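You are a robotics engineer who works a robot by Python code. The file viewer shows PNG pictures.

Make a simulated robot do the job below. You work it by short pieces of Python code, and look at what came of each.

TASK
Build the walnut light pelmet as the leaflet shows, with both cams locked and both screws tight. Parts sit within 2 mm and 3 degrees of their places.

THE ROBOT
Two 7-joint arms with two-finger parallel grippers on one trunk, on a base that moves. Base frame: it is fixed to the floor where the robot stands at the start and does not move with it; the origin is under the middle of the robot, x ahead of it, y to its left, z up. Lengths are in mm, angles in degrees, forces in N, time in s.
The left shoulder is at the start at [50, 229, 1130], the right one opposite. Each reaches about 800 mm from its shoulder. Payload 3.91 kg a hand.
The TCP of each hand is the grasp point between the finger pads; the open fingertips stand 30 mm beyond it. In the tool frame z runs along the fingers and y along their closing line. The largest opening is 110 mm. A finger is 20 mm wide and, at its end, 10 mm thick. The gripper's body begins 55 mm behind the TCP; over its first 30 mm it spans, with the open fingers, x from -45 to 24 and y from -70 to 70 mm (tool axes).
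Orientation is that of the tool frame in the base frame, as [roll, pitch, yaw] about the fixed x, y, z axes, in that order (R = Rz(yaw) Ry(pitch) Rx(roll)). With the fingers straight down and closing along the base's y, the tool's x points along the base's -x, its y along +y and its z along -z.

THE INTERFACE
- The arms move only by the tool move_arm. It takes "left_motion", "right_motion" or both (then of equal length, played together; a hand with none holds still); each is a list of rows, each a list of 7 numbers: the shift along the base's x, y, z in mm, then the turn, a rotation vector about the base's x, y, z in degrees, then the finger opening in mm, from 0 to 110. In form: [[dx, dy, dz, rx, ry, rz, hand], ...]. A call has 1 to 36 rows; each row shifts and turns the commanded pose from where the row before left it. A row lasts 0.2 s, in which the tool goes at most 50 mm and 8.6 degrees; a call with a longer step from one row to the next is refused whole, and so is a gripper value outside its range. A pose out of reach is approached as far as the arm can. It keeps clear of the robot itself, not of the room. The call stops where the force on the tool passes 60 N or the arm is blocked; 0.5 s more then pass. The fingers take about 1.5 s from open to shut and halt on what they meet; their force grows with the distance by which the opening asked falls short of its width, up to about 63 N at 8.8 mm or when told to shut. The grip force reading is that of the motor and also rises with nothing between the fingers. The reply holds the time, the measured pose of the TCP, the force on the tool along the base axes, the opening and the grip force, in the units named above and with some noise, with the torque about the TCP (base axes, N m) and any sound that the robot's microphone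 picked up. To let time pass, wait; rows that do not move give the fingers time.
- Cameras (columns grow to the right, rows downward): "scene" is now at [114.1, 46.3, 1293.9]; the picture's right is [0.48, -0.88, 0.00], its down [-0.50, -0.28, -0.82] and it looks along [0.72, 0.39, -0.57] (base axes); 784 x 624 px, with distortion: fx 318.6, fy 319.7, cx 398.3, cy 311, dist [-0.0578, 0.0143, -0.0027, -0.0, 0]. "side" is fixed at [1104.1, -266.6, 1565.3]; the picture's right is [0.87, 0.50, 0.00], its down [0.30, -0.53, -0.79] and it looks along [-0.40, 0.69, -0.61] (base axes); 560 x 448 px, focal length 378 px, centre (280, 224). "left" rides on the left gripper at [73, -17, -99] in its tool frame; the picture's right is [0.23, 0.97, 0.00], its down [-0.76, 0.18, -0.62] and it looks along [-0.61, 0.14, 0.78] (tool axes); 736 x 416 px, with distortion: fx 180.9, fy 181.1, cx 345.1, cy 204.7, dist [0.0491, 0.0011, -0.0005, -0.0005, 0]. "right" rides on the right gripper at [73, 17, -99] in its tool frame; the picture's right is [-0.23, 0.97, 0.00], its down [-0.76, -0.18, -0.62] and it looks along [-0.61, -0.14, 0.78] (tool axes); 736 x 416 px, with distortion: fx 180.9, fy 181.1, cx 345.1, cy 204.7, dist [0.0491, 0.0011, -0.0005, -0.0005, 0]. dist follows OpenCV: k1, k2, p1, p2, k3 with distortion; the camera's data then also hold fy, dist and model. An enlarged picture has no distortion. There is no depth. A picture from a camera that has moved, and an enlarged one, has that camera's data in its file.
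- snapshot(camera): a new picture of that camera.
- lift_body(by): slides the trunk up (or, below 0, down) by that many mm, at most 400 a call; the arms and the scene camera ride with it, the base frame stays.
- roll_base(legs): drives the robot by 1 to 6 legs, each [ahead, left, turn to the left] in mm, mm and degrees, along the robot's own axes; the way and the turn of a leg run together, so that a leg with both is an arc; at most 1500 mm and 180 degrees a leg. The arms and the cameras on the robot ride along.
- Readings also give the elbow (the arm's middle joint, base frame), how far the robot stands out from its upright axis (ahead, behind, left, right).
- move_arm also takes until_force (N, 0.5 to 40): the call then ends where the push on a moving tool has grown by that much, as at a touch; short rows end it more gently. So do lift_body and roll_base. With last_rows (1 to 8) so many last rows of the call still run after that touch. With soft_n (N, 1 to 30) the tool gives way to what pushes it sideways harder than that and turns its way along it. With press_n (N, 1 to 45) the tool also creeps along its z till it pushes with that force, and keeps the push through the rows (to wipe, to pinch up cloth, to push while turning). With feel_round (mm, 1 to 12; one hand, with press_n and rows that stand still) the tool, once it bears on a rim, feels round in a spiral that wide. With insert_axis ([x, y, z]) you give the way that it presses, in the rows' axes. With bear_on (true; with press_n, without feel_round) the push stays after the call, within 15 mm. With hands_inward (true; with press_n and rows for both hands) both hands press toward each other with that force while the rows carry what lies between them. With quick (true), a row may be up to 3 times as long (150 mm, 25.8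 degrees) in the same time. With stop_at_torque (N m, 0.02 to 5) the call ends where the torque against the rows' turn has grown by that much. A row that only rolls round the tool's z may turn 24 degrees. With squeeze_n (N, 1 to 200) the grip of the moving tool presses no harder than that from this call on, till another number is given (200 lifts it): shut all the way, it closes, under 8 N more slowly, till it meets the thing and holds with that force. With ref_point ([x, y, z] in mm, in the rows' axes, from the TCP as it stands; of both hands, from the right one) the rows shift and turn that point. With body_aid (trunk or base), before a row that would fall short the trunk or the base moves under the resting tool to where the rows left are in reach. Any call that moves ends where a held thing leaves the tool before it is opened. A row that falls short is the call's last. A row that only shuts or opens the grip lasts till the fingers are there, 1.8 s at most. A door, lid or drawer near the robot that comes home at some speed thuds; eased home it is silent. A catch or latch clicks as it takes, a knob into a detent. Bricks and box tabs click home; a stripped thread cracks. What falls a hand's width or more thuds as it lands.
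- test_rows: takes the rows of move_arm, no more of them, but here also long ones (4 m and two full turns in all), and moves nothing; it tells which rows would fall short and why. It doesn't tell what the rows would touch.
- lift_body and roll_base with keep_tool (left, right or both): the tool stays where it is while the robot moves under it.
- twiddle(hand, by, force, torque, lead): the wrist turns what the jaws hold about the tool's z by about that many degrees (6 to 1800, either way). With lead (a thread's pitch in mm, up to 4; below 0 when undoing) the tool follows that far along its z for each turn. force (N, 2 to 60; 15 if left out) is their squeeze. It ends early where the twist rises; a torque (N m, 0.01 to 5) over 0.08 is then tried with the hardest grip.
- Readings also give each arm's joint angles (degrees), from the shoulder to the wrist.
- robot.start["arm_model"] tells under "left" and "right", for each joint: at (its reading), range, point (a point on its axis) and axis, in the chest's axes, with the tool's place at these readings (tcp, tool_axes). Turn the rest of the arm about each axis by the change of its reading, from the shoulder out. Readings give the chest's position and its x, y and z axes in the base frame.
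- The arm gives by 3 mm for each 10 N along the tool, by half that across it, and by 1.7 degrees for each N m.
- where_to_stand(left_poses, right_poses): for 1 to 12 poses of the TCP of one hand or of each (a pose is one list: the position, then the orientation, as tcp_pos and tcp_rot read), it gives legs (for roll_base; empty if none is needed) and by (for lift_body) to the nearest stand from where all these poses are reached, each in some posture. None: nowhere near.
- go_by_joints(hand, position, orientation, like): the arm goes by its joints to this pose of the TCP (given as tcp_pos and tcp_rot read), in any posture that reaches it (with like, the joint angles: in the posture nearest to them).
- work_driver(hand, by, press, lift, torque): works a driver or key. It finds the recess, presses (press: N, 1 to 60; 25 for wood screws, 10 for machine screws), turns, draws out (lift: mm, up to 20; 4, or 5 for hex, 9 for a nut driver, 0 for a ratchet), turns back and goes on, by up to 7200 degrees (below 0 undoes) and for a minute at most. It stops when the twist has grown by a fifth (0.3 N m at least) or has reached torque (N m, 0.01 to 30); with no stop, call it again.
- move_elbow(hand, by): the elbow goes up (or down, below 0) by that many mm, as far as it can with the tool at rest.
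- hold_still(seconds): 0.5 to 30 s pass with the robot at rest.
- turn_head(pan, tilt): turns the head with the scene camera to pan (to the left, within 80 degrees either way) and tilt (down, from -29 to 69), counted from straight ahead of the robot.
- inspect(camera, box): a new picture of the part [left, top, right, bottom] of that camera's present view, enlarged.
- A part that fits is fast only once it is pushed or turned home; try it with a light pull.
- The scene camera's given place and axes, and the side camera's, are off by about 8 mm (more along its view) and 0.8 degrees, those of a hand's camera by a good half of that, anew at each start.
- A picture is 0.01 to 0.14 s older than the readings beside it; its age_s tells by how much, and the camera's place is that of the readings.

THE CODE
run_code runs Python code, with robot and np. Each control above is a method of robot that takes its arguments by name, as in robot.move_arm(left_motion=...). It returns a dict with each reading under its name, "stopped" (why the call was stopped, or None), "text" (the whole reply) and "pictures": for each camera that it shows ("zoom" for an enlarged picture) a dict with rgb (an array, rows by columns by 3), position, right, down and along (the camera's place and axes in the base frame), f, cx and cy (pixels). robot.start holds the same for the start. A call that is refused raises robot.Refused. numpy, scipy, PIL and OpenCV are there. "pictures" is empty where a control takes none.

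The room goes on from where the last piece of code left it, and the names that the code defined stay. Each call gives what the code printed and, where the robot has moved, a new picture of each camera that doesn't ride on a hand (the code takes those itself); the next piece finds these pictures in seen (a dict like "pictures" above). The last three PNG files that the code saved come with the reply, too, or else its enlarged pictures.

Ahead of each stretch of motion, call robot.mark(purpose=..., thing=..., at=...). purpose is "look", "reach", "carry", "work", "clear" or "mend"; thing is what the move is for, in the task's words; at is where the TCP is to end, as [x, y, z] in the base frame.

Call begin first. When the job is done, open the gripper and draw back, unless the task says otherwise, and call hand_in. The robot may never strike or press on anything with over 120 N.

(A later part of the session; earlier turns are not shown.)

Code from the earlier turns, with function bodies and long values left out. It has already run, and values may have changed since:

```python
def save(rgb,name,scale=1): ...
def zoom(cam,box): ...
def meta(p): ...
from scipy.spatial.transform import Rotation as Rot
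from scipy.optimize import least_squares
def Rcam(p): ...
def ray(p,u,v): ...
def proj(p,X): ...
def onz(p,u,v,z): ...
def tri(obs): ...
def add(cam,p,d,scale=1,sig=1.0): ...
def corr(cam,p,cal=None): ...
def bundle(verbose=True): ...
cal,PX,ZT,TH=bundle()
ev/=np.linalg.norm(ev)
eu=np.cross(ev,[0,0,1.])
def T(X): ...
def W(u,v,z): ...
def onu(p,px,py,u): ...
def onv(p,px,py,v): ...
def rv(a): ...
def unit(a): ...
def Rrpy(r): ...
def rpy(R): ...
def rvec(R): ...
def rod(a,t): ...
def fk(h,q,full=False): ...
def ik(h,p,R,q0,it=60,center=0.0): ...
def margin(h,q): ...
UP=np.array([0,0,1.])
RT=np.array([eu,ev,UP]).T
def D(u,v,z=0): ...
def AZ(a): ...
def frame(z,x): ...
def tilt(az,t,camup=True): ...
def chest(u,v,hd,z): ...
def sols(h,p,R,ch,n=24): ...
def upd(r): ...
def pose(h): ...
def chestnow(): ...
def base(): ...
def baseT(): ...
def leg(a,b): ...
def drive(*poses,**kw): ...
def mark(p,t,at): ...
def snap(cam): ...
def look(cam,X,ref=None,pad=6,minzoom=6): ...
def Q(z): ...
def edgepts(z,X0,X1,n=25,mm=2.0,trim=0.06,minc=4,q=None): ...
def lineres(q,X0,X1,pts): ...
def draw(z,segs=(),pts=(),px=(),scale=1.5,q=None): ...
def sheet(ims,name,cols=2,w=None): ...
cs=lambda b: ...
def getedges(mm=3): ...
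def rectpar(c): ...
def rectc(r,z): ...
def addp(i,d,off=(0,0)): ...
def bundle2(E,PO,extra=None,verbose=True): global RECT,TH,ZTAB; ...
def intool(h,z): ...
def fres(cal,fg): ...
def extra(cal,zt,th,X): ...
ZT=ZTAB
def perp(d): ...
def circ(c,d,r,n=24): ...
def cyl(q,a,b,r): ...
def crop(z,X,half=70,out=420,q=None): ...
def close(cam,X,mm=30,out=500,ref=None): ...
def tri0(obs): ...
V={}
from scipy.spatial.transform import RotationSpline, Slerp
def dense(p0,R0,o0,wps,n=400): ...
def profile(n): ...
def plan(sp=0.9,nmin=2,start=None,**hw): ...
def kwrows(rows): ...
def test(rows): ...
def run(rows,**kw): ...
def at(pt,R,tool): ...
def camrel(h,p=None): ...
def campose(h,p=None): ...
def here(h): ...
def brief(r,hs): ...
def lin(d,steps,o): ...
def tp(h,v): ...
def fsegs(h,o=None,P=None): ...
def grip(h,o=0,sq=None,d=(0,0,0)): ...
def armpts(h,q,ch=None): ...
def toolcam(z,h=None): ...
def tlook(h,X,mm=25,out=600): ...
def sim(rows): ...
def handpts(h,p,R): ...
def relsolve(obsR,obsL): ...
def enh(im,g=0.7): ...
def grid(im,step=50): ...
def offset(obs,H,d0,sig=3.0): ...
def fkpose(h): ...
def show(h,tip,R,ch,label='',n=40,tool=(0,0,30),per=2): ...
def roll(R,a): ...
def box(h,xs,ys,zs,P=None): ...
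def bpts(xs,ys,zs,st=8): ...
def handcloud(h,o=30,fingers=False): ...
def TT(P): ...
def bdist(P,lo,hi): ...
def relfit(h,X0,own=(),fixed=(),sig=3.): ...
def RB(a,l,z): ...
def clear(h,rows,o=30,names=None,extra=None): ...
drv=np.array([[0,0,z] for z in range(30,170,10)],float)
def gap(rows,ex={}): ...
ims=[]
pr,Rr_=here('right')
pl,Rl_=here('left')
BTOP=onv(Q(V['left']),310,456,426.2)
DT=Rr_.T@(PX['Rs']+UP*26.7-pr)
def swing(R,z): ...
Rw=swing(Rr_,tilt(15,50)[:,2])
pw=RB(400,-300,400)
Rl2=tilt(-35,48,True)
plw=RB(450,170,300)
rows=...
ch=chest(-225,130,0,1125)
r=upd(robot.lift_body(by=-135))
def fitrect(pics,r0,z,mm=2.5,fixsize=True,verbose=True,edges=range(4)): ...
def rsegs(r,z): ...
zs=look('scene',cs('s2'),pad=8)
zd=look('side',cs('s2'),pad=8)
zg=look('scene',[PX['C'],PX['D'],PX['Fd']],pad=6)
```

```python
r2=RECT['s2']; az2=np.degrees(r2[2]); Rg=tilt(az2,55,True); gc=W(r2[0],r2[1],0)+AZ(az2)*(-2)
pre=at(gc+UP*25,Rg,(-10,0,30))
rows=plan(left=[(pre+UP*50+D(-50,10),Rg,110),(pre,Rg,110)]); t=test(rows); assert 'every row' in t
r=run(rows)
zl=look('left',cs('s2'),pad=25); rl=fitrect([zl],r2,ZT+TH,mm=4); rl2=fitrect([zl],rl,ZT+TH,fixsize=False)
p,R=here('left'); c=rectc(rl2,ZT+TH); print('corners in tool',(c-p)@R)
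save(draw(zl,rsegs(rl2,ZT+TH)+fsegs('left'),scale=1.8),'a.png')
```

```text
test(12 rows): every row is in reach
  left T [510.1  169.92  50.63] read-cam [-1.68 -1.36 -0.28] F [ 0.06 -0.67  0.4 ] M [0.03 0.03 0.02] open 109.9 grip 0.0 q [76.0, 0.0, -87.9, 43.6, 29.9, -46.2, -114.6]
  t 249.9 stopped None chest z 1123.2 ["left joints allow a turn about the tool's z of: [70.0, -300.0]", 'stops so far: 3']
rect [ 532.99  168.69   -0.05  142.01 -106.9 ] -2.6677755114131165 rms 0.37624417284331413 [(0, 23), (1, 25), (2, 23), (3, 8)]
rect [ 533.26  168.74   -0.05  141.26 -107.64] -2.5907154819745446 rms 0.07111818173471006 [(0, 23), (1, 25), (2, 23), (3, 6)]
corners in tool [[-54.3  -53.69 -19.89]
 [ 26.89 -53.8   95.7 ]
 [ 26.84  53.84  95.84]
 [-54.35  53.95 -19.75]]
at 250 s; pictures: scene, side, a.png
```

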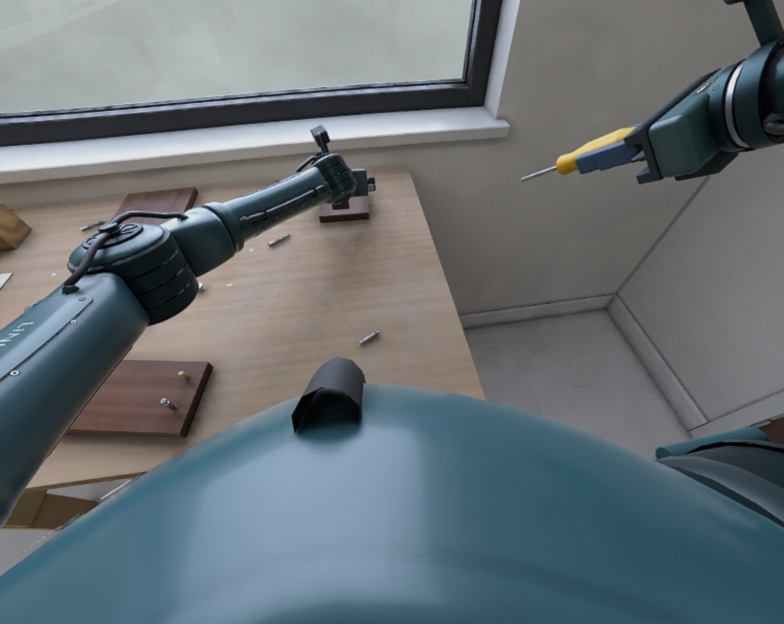

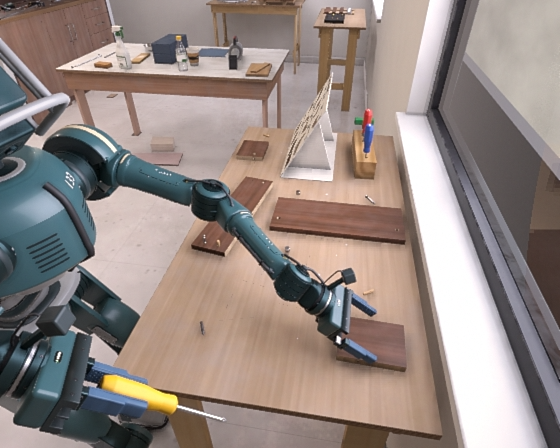

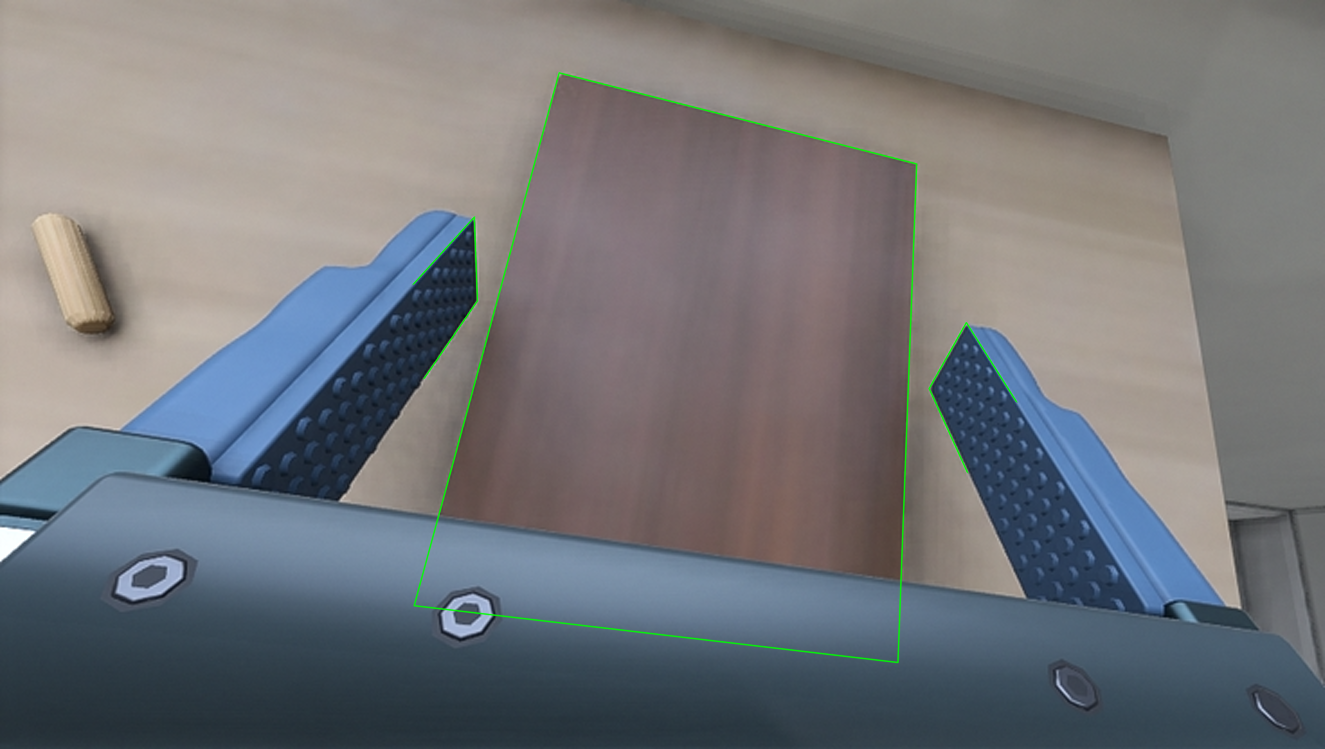

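```python
r=run({'left':lin(-UP,[1.5,2.5,3,3,3,3,2,1.2,1,1,1,1,1,1,1],110)},until_force=3); hz=T(tp('left',(-10,0,30)))[2]; print('corner z',hz)
assert hz<3.5
r=grip('left',0,200,d=(0,0,0.4))
def plate_in_tool(h,r0,z,pics=None):
    zl=look(h,rectc(r0,z),pad=25); r1=fitrect([zl],r0,z,mm=4,edges=(0,1,2)); return zl,r1
zl,r1=plate_in_tool('left',RECT['s2'],ZT+TH); r1b=fitrect([zl],r1,ZT+TH,fixsize=False)
zd=look('side',cs('s2'),pad=8); rd=fitrect([zd],RECT['s2'],ZT+TH)
p,R=here('left'); print((rectc(r1,ZT+TH)-p)@R); G2=(p,R)
save(draw(zl,rsegs(r1,ZT+TH)+fsegs('left'),scale=1.5),'a.png')
```

```text
left T [509.36 169.99  25.46] read-cam [-0.3  -0.92 -0.5 ] F [-0.43  0.27  0.3 ] M [-0.04  0.01  0.04] open 109.9 grip 0.1 q [73.7, -1.7, -88.5, 39.7, 28.0, -43.2, -113.5]
  t 253.8 stopped stopped in row 15 (left hand): the force on the tool changed by as much as was asked; the commanded pose now lies on the row's line, as far along as the tool got chest z 1123.1 ["left joints allow a turn about the tool's z of: [70.0, -300.0]", 'stops so far: 3', "stopped in row 15 (left hand): the force on the tool changed by as much as was asked; the commanded pose now lies on the row's line, as far along as the tool got"]
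corner z 0.047840452893069596
  left T [509.38 169.86  25.44] read-cam [-0.36 -0.89 -0.39] F [-0.41  0.05  0.7 ] M [-0.   -0.01  0.06] open 106.2 grip 62.7 q [73.7, -1.7, -88.5, 39.7, 28.0, -43.2, -113.5]
  t 254.8 stopped None chest z 1123.2 ["left joints allow a turn about the tool's z of: [70.0, -300.0]", 'stops so far: 3']
rect [ 531.45  168.77   -0.04  142.01 -106.9 ] -2.5025976989699075 rms 0.17801243524637766 [(0, 23), (1, 25), (2, 20)]
rect [ 538.67  168.46   -0.04  127.55 -107.22] -2.4717430136460052 rms 0.11700747389247952 [(0, 23), (1, 25), (2, 22)]
rect [ 531.67  169.04   -0.04  142.01 -106.9 ] -2.5568399683276652 rms 0.1732102917808194 [(0, 21), (1, 25), (2, 12), (3, 16)]
[[-34.58 -53.24 -35.6 ]
 [ 46.95 -53.48  80.68]
 [ 47.06  53.42  80.82]
 [-34.47  53.66 -35.45]]
at 255 s; pictures: scene, side, a.png
```

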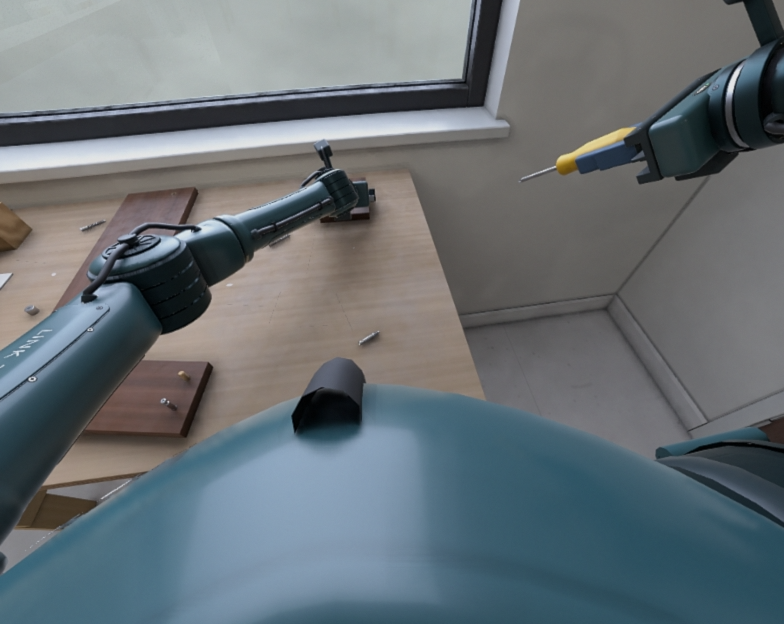

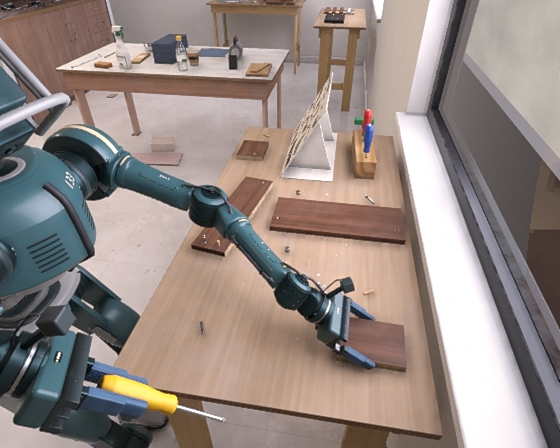

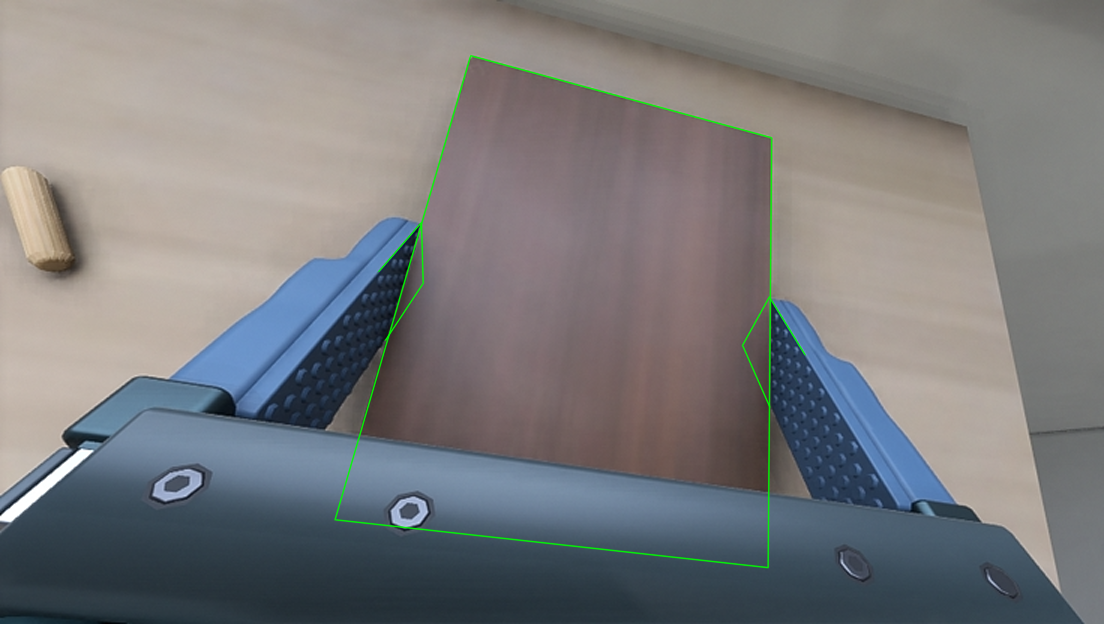

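```python
def sideframe(j,t): return np.array([j,t,np.cross(j,t)]).T
j=AZ(np.degrees(r1[2])); Rs2=sideframe(j,AZ(np.degrees(r1[2])-90)); os2=W(r1[0],r1[1],TH/2)+j*71
p,R=G2; SO=R.T@(os2-p); SO[1]=0; SR=R.T@Rs2; print(SO,SR)
zg=look('scene',[PX['C'],PX['D'],PX['Fd']],pad=6); zf=look('side',cs('front'),pad=6)
rf0=RECT['front'].copy(); rf=fitrect([zg,zf],rf0,ZT+TH)
def fpt(r,a,b,z=0):
    "point of the front board: a toward its top edge, b along it"
    c,s=np.cos(r[2]),np.sin(r[2]); return W(r[0]+a*c-b*s,r[1]+a*s+b*c,TH+z)
def floc(r,X): d=T(X)[:2]-r[:2]; c,s=np.cos(r[2]),np.sin(r[2]); return np.array([d[0]*c+d[1]*s,-d[0]*s+d[1]*c])
FH={k:floc(rf0,PX[k]) for k in('Rs','Rl','Ls','Ll')}; print(FH)
tq=AZ(np.degrees(rf[2])); Rt=sideframe(-UP,tq); ot=fpt(rf,0,-178.8)
Rpl=Rt@SR.T; ppl=ot-Rpl@SO; pre=ppl+UP*35
SC=np.array([[a,b,c] for a in(0,-142) for b in(-53.5,53.5) for c in(-8.8,8.8)])
SCt=SO+SC@SR.T
p,R=here('left'); Rm=Slerp([0,1],Rot.from_matrix([R,Rpl]))
rows=plan(left=[(p+UP*70+D(-30,0),R,0),(W(260,380,210),Rm(0.6).as_matrix(),0),(pre+UP*45,Rpl,0),(pre,Rpl,0)]); t=test(rows)
print([round(float((a+SCt@b.T)[:,2].min()-ZT)) for a,b in sim(rows)['left']]); print(T(pre))
```

```text
[39.81  0.   85.79] [[ 0.57  0.   -0.82]
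 [-0.    1.    0.  ]
 [ 0.82  0.    0.57]]
rect [ 122.08  599.05   -0.17  105.46 -398.95] -10.01594727981721 rms 0.16087953297241556 [(1, 6), (2, 25), (3, 7), (0, 25), (1, 18), (2, 25), (3, 13)]
{'Rs': array([ -19.56, -178.68]), 'Rl': array([  24.38, -178.89]), 'Ls': array([-19.47, 179.02]), 'Ll': array([ 24.43, 178.73])}
test(22 rows): every row is in reach
[7, 29, 61, 71, 72, 74, 76, 79, 83, 87, 92, 95, 97, 98, 97, 96, 95, 95, 96, 79, 59, 53]
[ 93.73 439.4  145.66]
at 255 s; pictures: scene, side, 624_zoom.png, 626_zoom.png
```

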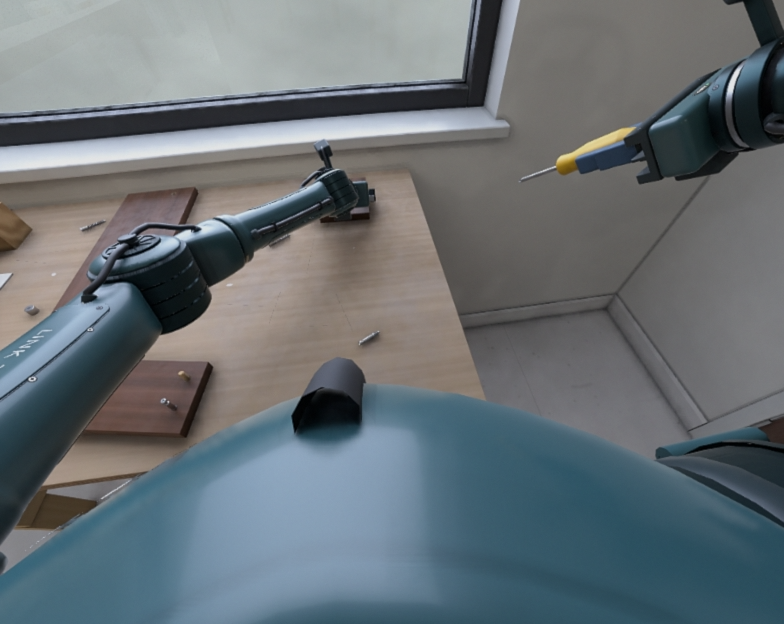

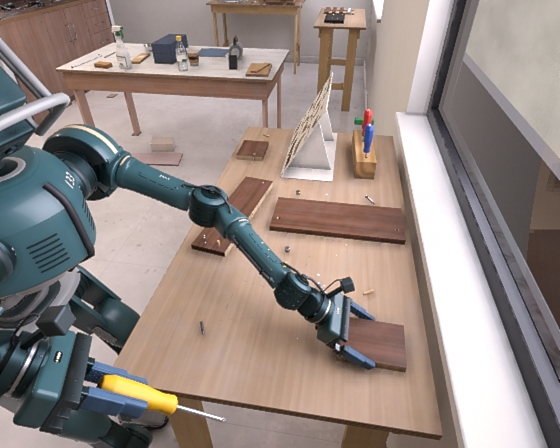

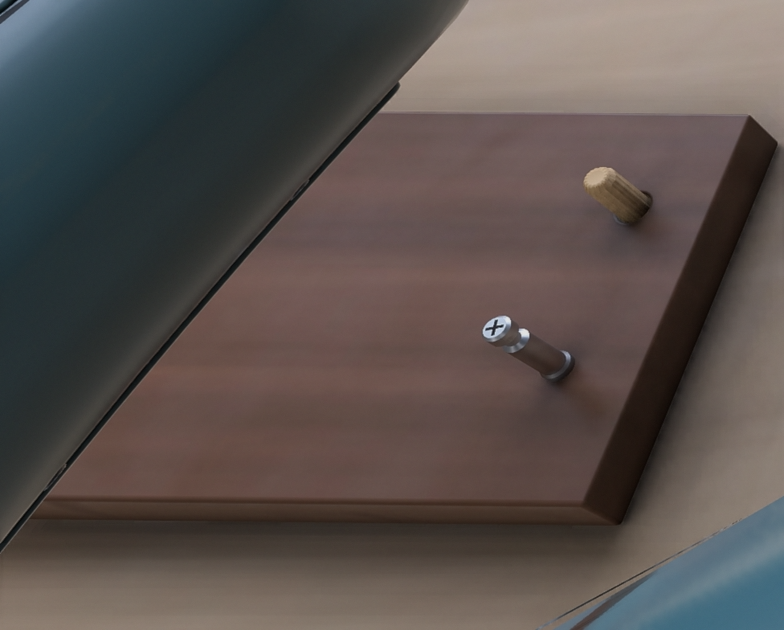

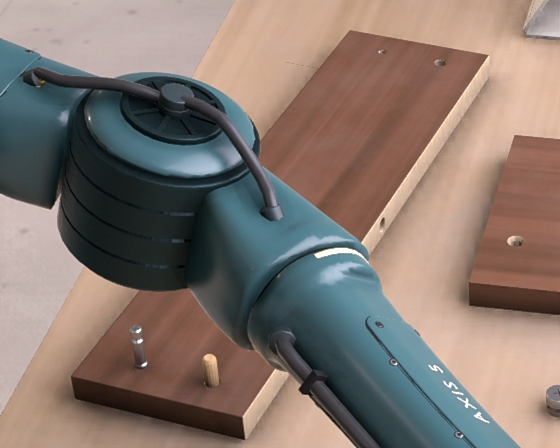

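```python
mark('carry','end piece',ppl); r=run(rows); print(T(r['left_elbow']))
def boxedges(o,R,lo,hi):
    c=lambda i,j,k:o+R@np.array([(lo,hi)[i][0],(lo,hi)[j][1],(lo,hi)[k][2]],float); s=[]
    for i in(0,1):
        for j in(0,1): s+=[(c(i,j,0),c(i,j,1)),(c(i,0,j),c(i,1,j)),(c(0,i,j),c(1,i,j))]
    return s
SLO,SHI=(-142,-53.45,-8.8),(0,53.45,8.8)
def pegs(q,rf,s=-1):
    a=fpt(rf,-19.55,178.8*s); b=fpt(rf,24.4,178.8*s); return cyl(q,a,a+UP*27,3.4)+cyl(q,b,b+UP*18,4)
p,R=here('left'); ims=[]
for cam in('scene','side','left'):
    z=close(cam,ot+UP*32,75,700); V[cam]=z; ims.append(draw(dict(z,rgb=enh(z['rgb'])),boxedges(p+R@SO,R@SR,SLO,SHI)+pegs(Q(z),rf)+rsegs(rf,ZT+TH),scale=1))
sheet(ims,'a.png',3)
```

```text
left T [ 94.18 440.39 143.7 ] read-cam [-0.47 -0.8   0.75] F [-0.11 -0.28 -1.9 ] M [ 0.02  0.05 -0.01] open 106.2 grip 63.0 q [54.5, 88.5, -50.5, 122.8, 123.7, -79.6, -67.9]
  t 259.5 stopped None chest z 1123.2 ["left joints allow a turn about the tool's z of: [100.0, -240.0]", 'stops so far: 3']
[-147.25  696.85  278.65]
at 260 s; pictures: scene, side
```

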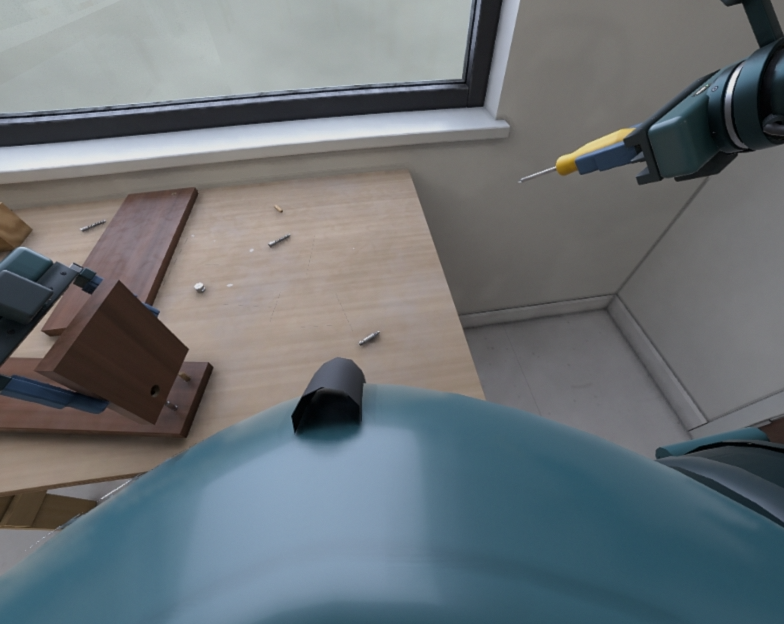

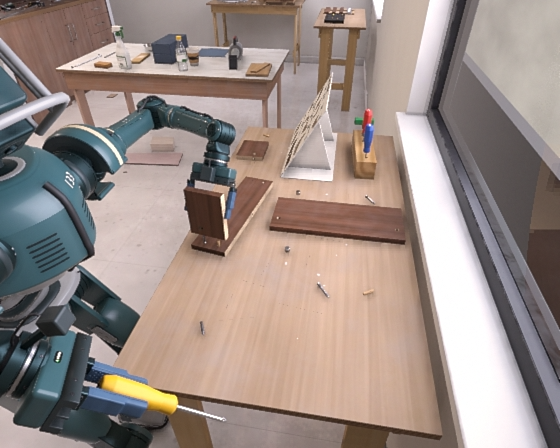

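View /workdir/runs/start0/a.png

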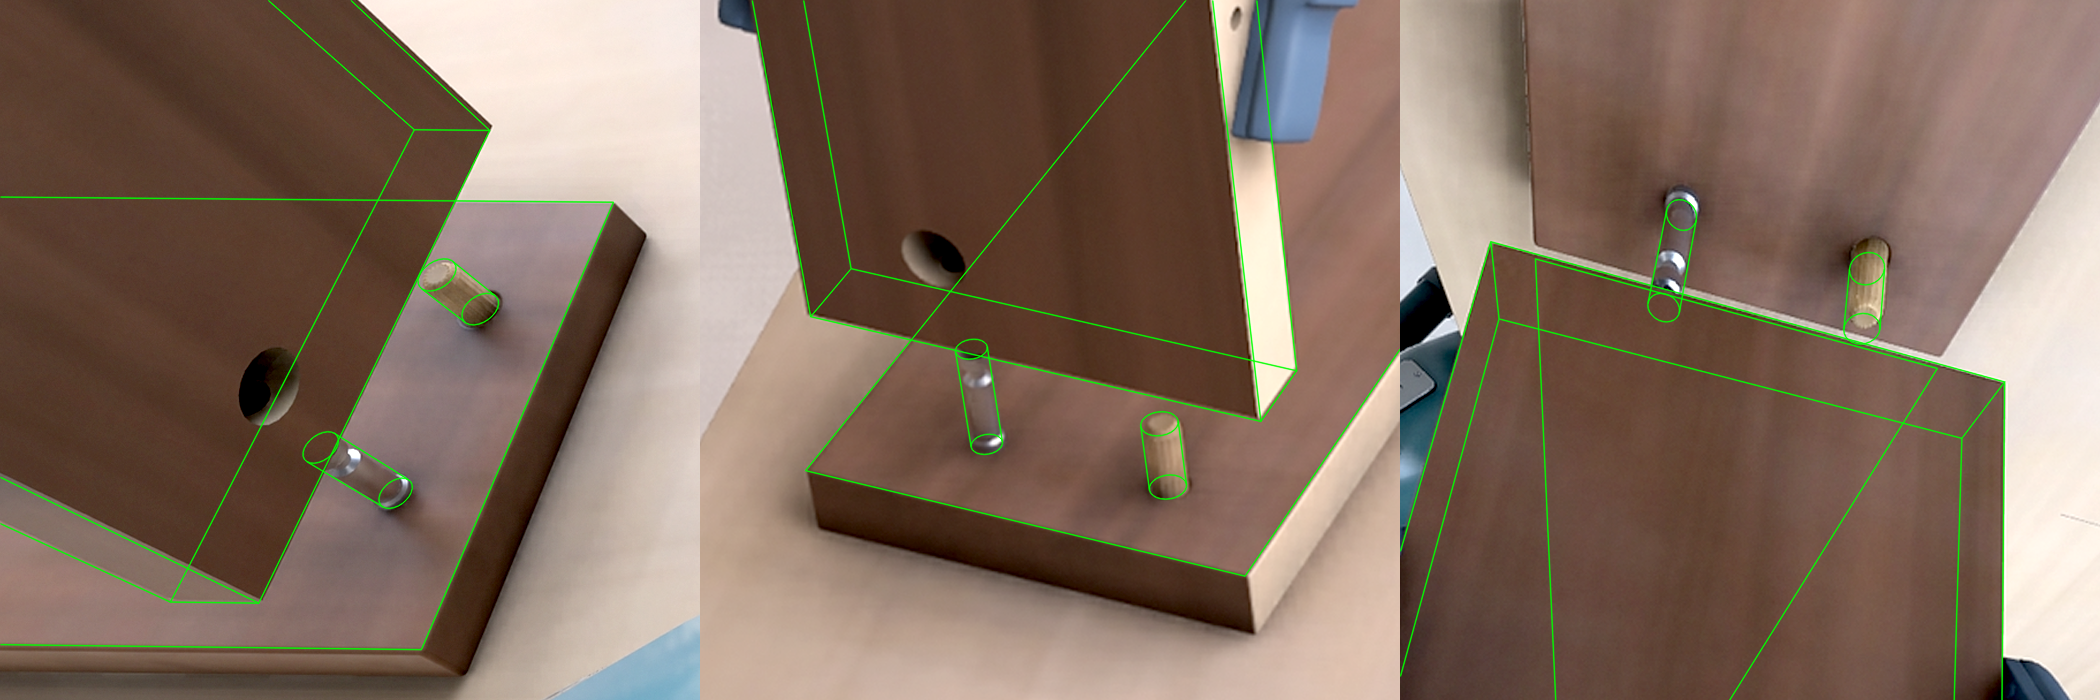

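```python
def shifted(z,t,w=(0,0,0)):
    q=dict(Q(z)); q['position']=q['position']+t; R2=rv(w)@Rcam(q); q['right'],q['down'],q['along']=R2.T; return q
def visedges(o,R,lo,hi,eye,minang=6):
    e=R.T@(eye-o); out=[]; B=(lo,hi)
    for ax in range(3):
        a,b=[k for k in range(3) if k!=ax]
        for i in(0,1):
            for j in(0,1):
                p0=np.zeros(3);p0[a]=B[i][a];p0[b]=B[j][b];p1=p0.copy();p0[ax]=lo[ax];p1[ax]=hi[ax]
                d=unit(e-(p0+p1)/2); s=sorted([d[a]*(2*i-1),d[b]*(2*j-1)]); m=np.sin(np.radians(minang))
                if s[1]>m and (s[0]<0 or s[0]>m): out.append((p0,p1))
    return out
def hidden(X,eye,bodies):
    for o,R,lo,hi in bodies:
        a=R.T@(eye-o); d=R.T@(X-eye); t0=(np.array(lo)+0.6-a)/d; t1=(np.array(hi)-0.6-a)/d
        tn=np.minimum(t0,t1).max(); tf=np.maximum(t0,t1).min()
        if tn<tf and 0<tn<1: return True
    return False
def fitscene(pics,bodies,off=None,mms=(2.5,1.2),name='a.png',sig=None,cols=None,skip=None):
    """bodies: {name:dict(o,R,lo,hi,st,sr)}; st, sr: priors in mm and degrees along u,v,z. Gives the new bodies."""
    B=list(bodies); nb=len(B); x=np.zeros(6*(nb+len(pics)))
    for i,t in (off or {}).items(): x[6*(nb+i):6*(nb+i)+3]=t
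    sg=np.concatenate([np.r_[bodies[b]['st']*np.ones(3),bodies[b]['sr']*np.ones(3)] for b in B]+[{'side':[.2]*3+[.01]*3,'scene':[.6]*3+[.04]*3}.get(z['cam'],[1.5]*3+[.12]*3) for z in pics])
    def state(x):
        bs={b:(bodies[b]['o']+RT@x[6*i:6*i+3],rv(RT@x[6*i+3:6*i+6])@bodies[b]['R'],bodies[b]['lo'],bodies[b]['hi']) for i,b in enumerate(B)}
        return bs,[shifted(z,x[6*(nb+i):6*(nb+i)+3],x[6*(nb+i)+3:6*(nb+i)+6]) for i,z in enumerate(pics)]
    for mm in mms:
        bs,qs=state(x); Ed=[]
        for k,(z,q) in enumerate(zip(pics,qs)):
            H,Wd=z['rgb'].shape[:2]
            for b in B:
                o,R,lo,hi=bs[b]
                for p0,p1 in visedges(o,R,lo,hi,q['position']):
                    if skip and skip(b,p0,p1): continue
                    ts=np.linspace(0,1,41); Xs=o+(p0+np.outer(ts,p1-p0))@R.T; dep=(Xs-q['position'])@q['along']; uv=proj(q,Xs)
                    ok=np.array([dd>25 and 4<u<Wd-4 and 4<v<H-4 and not hidden(X,q['position'],bs.values()) for X,dd,(u,v) in zip(Xs,dep,uv)])
                    runs=np.split(np.arange(41),np.where(np.diff(ok.astype(int)))[0]+1)
                    for rn in runs:
                        if ok[rn[0]] and np.linalg.norm(Xs[rn[0]]-Xs[rn[-1]])>9:
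                            n=int(np.clip(np.linalg.norm(uv[rn[0]]-uv[rn[-1]])/12,6,24)); pts=edgepts(z,Xs[rn[0]],Xs[rn[-1]],n=n,mm=mm,trim=0.1,q=q,minc=2.0)
                            if len(pts): Ed.append((k,b,p0,p1,pts,dep[rn].mean()/q['f']))
        def f(x):
            bs,qs=state(x); r=[]
            for k,b,p0,p1,pts,sc in Ed:
                o,R=bs[b][:2]; e=lineres(qs[k],o+R@p0,o+R@p1,pts)*sc; n=len(e)//2; r+=[e[:n].mean()/0.2,e[n:].mean()/0.2]
            return np.r_[r,x/sg]
        s=least_squares(f,x,loss='soft_l1',f_scale=1.5); x=s.x
    bs,qs=state(x); sd_=np.sqrt(np.diag(np.linalg.inv(s.jac.T@s.jac))); print('edges',len(Ed),'rms mm',0.2*np.sqrt(np.mean(s.fun[:2*len(Ed)]**2)))
    for i,b in enumerate(B): print(' ',b,'moved',x[6*i:6*i+6],'+-',sd_[6*i:6*i+6])
    print('  cams',[np.round(RT.T@x[6*(nb+i):6*(nb+i)+3],1).tolist() for i in range(len(pics))])
    if name:
        ims=[draw(dict(z,rgb=enh(z['rgb'])),[(bs[b][0]+bs[b][1]@p0,bs[b][0]+bs[b][1]@p1) for b in B for p0,p1 in visedges(*bs[b],q['position'],0)],px=[p for e in Ed if e[0]==k for p in e[4]],scale=1,q=q) for k,(z,q) in enumerate(zip(pics,qs))]
        c=cols or len(ims); sheet(ims,name,c,w=min(1800,c*max(i.shape[1] for i in ims)))
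    fitscene.qs=qs
    return {b:dict(bodies[b],o=bs[b][0],R=bs[b][1]) for b in B}
def frontbody(rf,st=(1,1,.05),sr=(.02,.02,.3)):
    a=AZ(np.degrees(rf[2])); return dict(o=W(rf[0],rf[1],TH),R=np.array([a,np.cross(UP,a),UP]).T,lo=(-52.9,-199.5,-TH),hi=(52.9,199.5,0),st=np.array(st),sr=np.array(sr))
def camoff(z,X,uv):
    q=Q(z); o,d=ray(q,*uv); return X-(o+d*((X-o)@d))
p,R=here('left'); o0=camoff(V['left'],fpt(rf,-19.55,-178.8),(281,200)); print(RT.T@o0)
def sidefit(pics,off,rf,so,sR,**k):
    return fitscene(pics,{'side':dict(o=so,R=sR,lo=SLO,hi=SHI,st=2.,sr=1.),'front':frontbody(rf)},off,**k)
bs=sidefit([V['scene'],V['side'],V['left']],{2:o0},rf,p+R@SO+o0,R@SR)
def siderr(bs,s=-1,t=1):
    f=bs['front']; sd_=bs['side']; ot=f['o']+f['R']@[0,178.8*s,0]; Rt=sideframe(-UP,f['R'][:,0]*t)
    dp=ot-sd_['o']; dr=rvec(Rt@sd_['R'].T); print('to go',RT.T@dp,'turn',RT.T@dr); return dp,dr
dp,dr=siderr(bs)
```

```text
[ 0.28 -2.22  1.56]
edges 30 rms mm 0.23644474546852617
  side moved [ 0.03  1.09 -0.13  0.35 -0.22  0.05] +- [0.29 0.39 0.21 0.29 0.16 0.14]
  front moved [ 0.11  0.22  0.   -0.    0.    0.02] +- [0.4  0.35 0.05 0.02 0.02 0.1 ]
  cams [[0.5, 0.5, -0.4], [-0.1, -0.0, -0.0], [0.1, -2.0, 1.7]]
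to go [ -0.43   0.4  -34.46] turn [-0.32  0.12  0.01]
at 260 s; pictures: a.png
```

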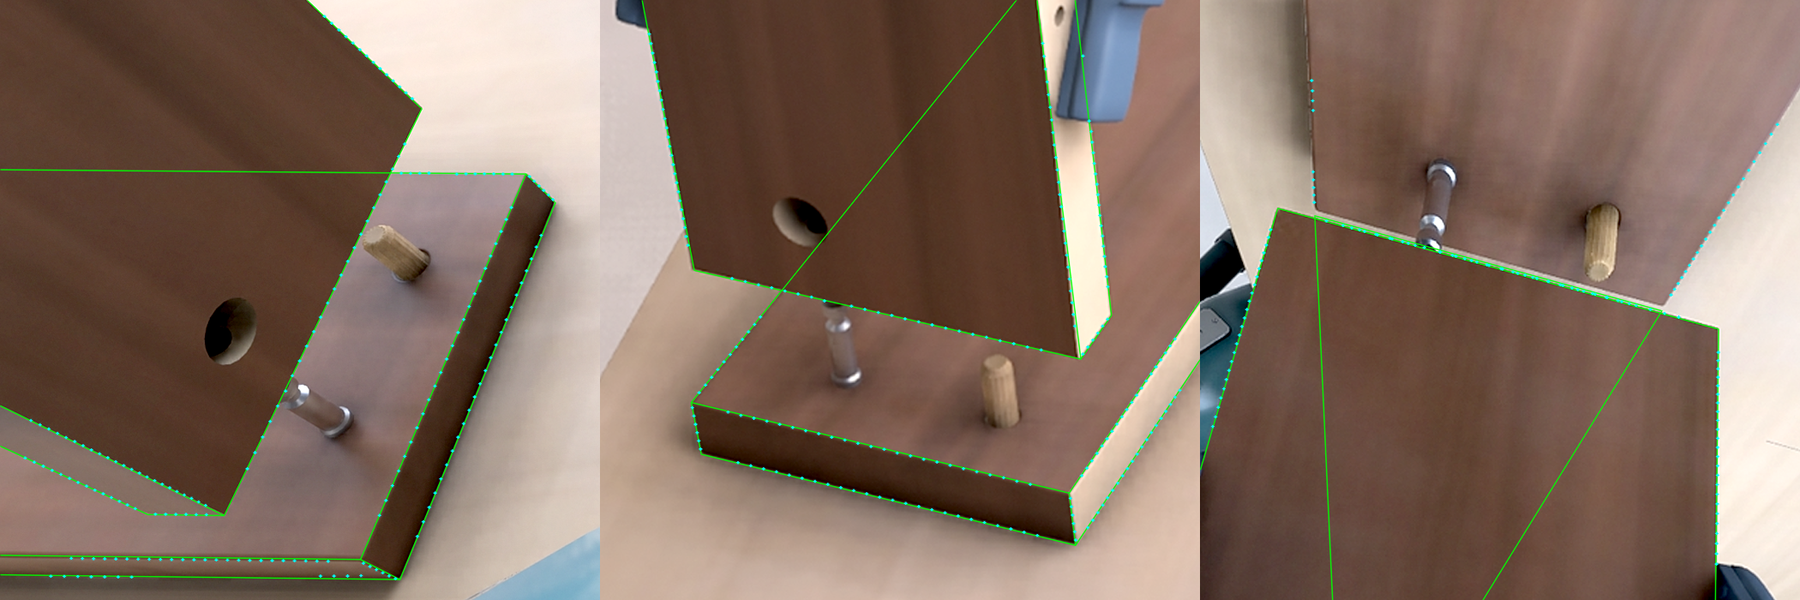

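```python
p,R=here('left'); SO_=R.T@(bs['side']['o']-p); 
def stepdown(h,dp,dr,ref,steps,o=0,down=None):
    "first two rows take up the sideways error and the turn about ref; then straight on"
    down=-UP if down is None else down; p,R=here(h); lat=dp-down*(dp@down)+(rv(dr)@(p-ref)-(p-ref))
    rows=lin(down,steps,o); rows[:2,:3]+=lat/2; rows[:2,3:6]=dr/2; return {h:rows}
z0=fkpose('left')[0]
mark('work','end piece',p+dp)
r=run(stepdown('left',dp,dr,bs['side']['o'],[1.5,2,2,1.5]+[1.2]*3+[2]*4+[1.5]*6),until_force=6)
print('went',RT.T@(fkpose('left')[0]-z0),'gap left',34.46+(fkpose('left')[0]-z0)[2])
ims=[]
for cam in('scene','side','left'):
    z=close(cam,ot+UP*15,65,600); V[cam]=z; ims.append(enh(z['rgb']))
sheet(ims,'a.png',3)
```

```text
left T [ 94.18 442.68 122.94] read-cam [-0.93 -2.06  0.51] F [-0.61 -0.19  0.2 ] M [ 0.13 -0.03 -0.04] open 106.2 grip 62.6 q [51.9, 88.8, -52.4, 122.8, 122.1, -76.5, -70.4]
  t 263.2 stopped stopped in row 16 (left hand): the force on the tool changed by as much as was asked; the commanded pose now lies on the row's line, as far along as the tool got chest z 1123.2 ["left joints allow a turn about the tool's z of: [100.0, -240.0]", 'stops so far: 3', "stopped in row 16 (left hand): the force on the tool changed by as much as was asked; the commanded pose now lies on the row's line, as far along as the tool got"]
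went [ -0.46   0.45 -21.36] gap left 13.10172472620578
at 263 s; pictures: scene, side, a.png
```

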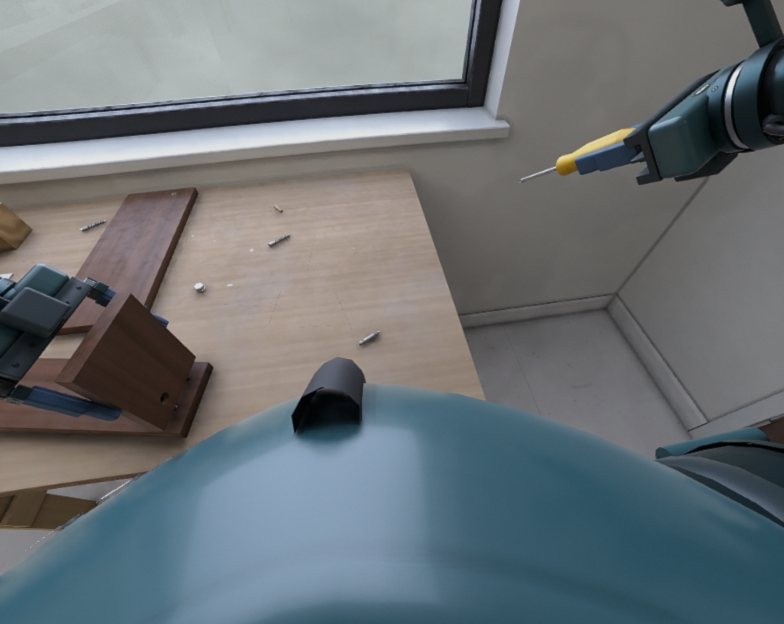

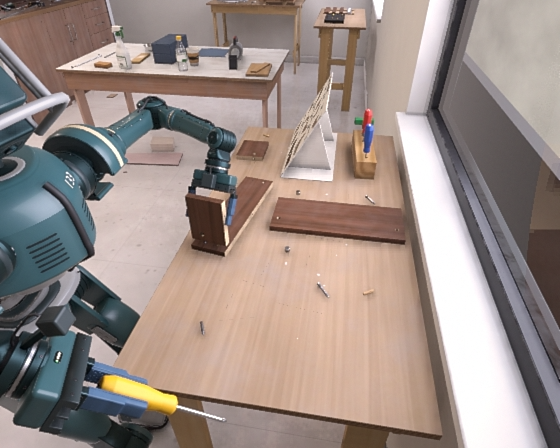

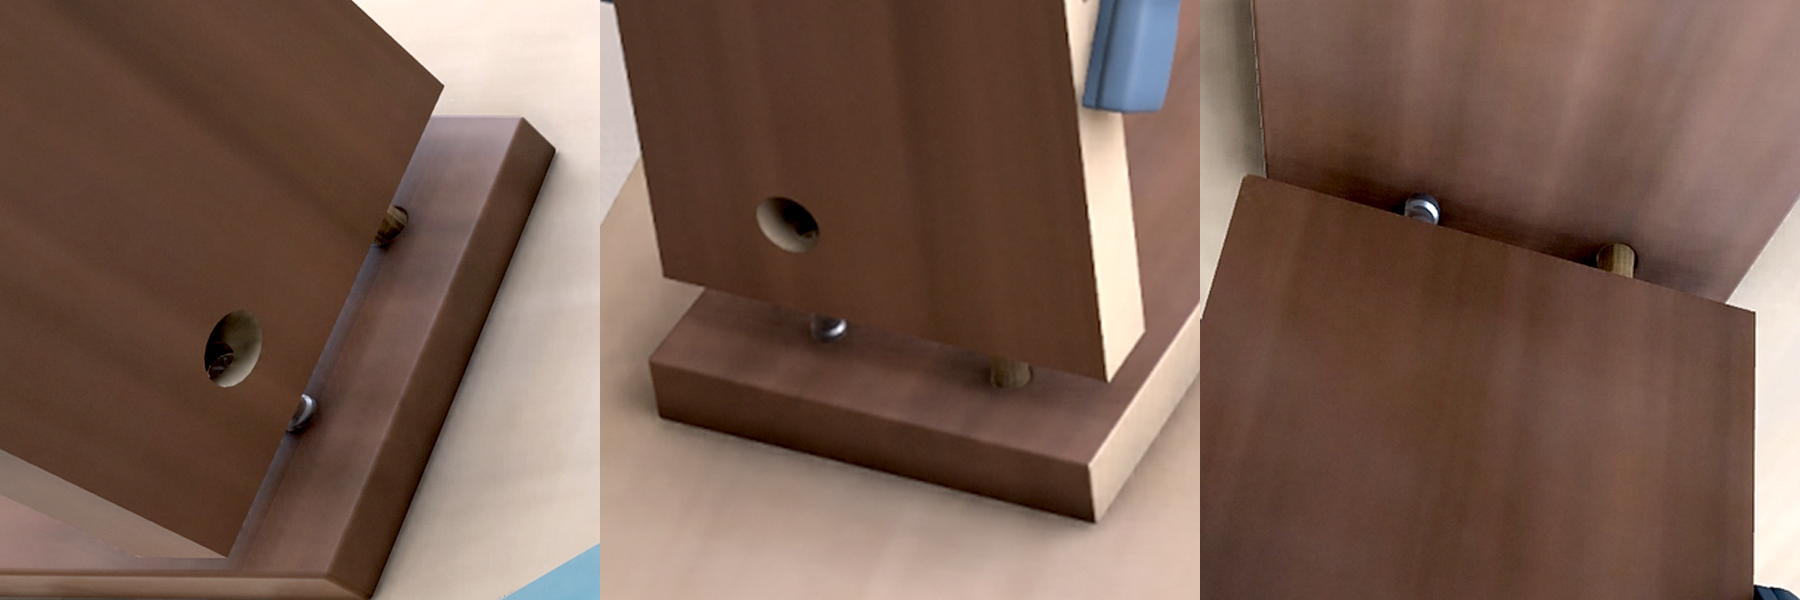

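```python
r=run({'left':lin(-UP,[2.5]*6+[1.5]*14,0)},until_force=32)
print('went',RT.T@(fkpose('left')[0]-z0),'gap left',34.46+(fkpose('left')[0]-z0)[2])
ims=[]
for cam in('scene','side','left'):
    z=close(cam,ot+UP*15,65,600); V[cam]=z; ims.append(enh(z['rgb']))
sheet(ims,'a.png',3)
```

```text
left T [ 95.44 442.49 111.87] read-cam [-0.88 -0.98 -0.32] F [ 0.13  0.06 -0.1 ] M [ 0.07 -0.04  0.07] open 106.2 grip 62.9 q [50.3, 88.9, -53.2, 122.5, 121.5, -74.6, -71.8]
  t 266.4 stopped stopped in row 14 (left hand): the force on the tool changed by as much as was asked; the commanded pose now lies on the row's line, as far along as the tool got chest z 1122.8 ["left joints allow a turn about the tool's z of: [100.0, -240.0]", 'stops so far: 3', "stopped in row 14 (left hand): the force on the tool changed by as much as was asked; the commanded pose now lies on the row's line, as far along as the tool got"]
went [  0.39   1.04 -32.85] gap left 1.6108442473178783
at 266 s; pictures: scene, side, a.png
```

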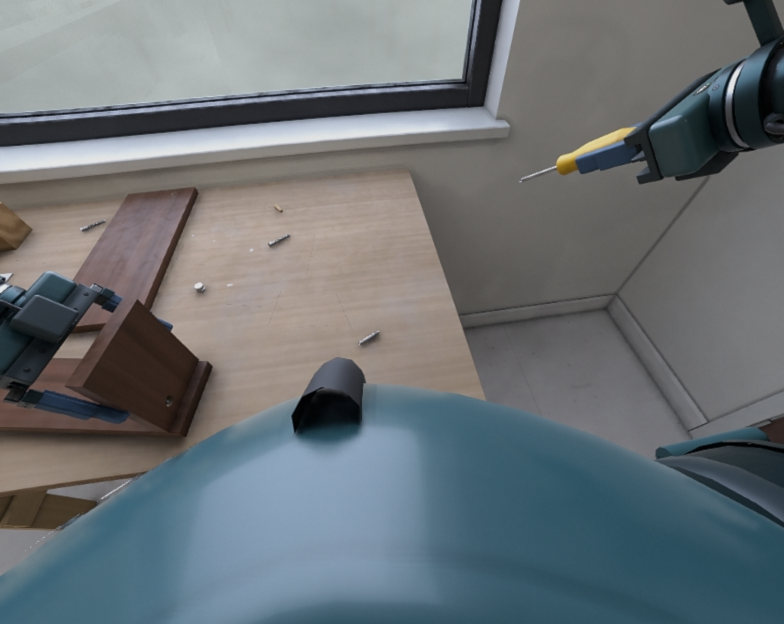

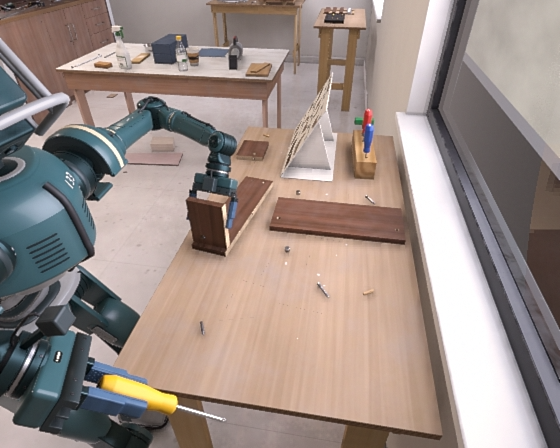

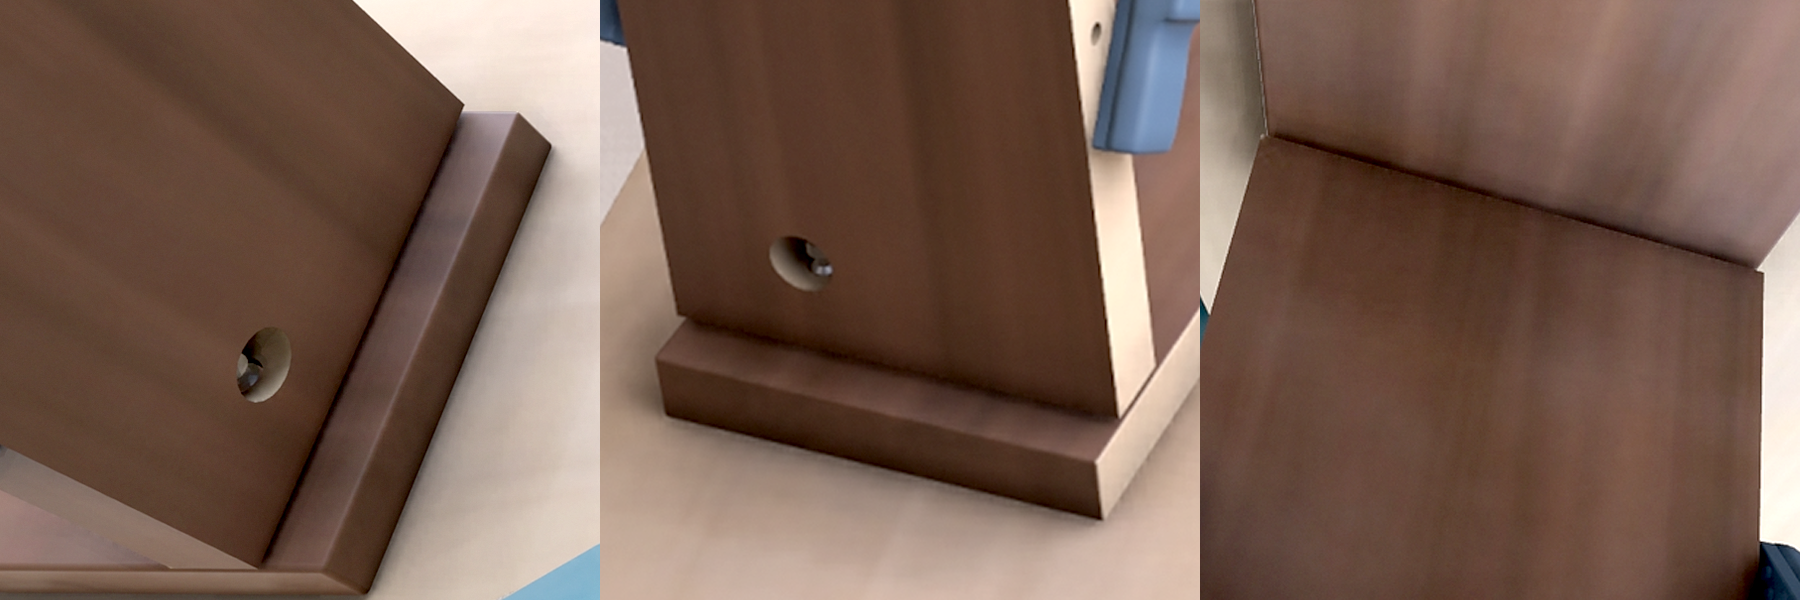

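```python
jc=fpt(rf,53,-178.8)
za=close('side',jc,22,450); zb=close('scene',fpt(rf,-53,-182),22,450)
r=run({'left':np.zeros((12,7))},press_n=42,insert_axis=[0,0,-1])
print('went',RT.T@(fkpose('left')[0]-z0),'gap left',34.46+(fkpose('left')[0]-z0)[2])
zc=close('side',jc,22,450); zd=close('scene',fpt(rf,-53,-182),22,450)
sheet([enh(z['rgb']) for z in(za,zb,zc,zd)],'a.png',2)
```

```text
left T [ 95.46 443.1  109.77] read-cam [-0.86 -2.89  0.78] F [-3.57  2.13 40.6 ] M [-0.29  0.22  0.05] open 106.2 grip 63.0 q [49.5, 88.9, -53.4, 121.9, 121.8, -73.9, -73.1]
  t 269.0 stopped None chest z 1124.0 ['left_mean force: [-2.76, 0.62, 34.02]', 'right_mean force: [0.04, -0.04, -0.82]', "left joints allow a turn about the tool's z of: [100.0, -240.0]", 'stops so far: 3']
went [  1.78   2.   -34.28] gap left 0.18339601650708204
at 269 s; pictures: scene, side, a.png
```

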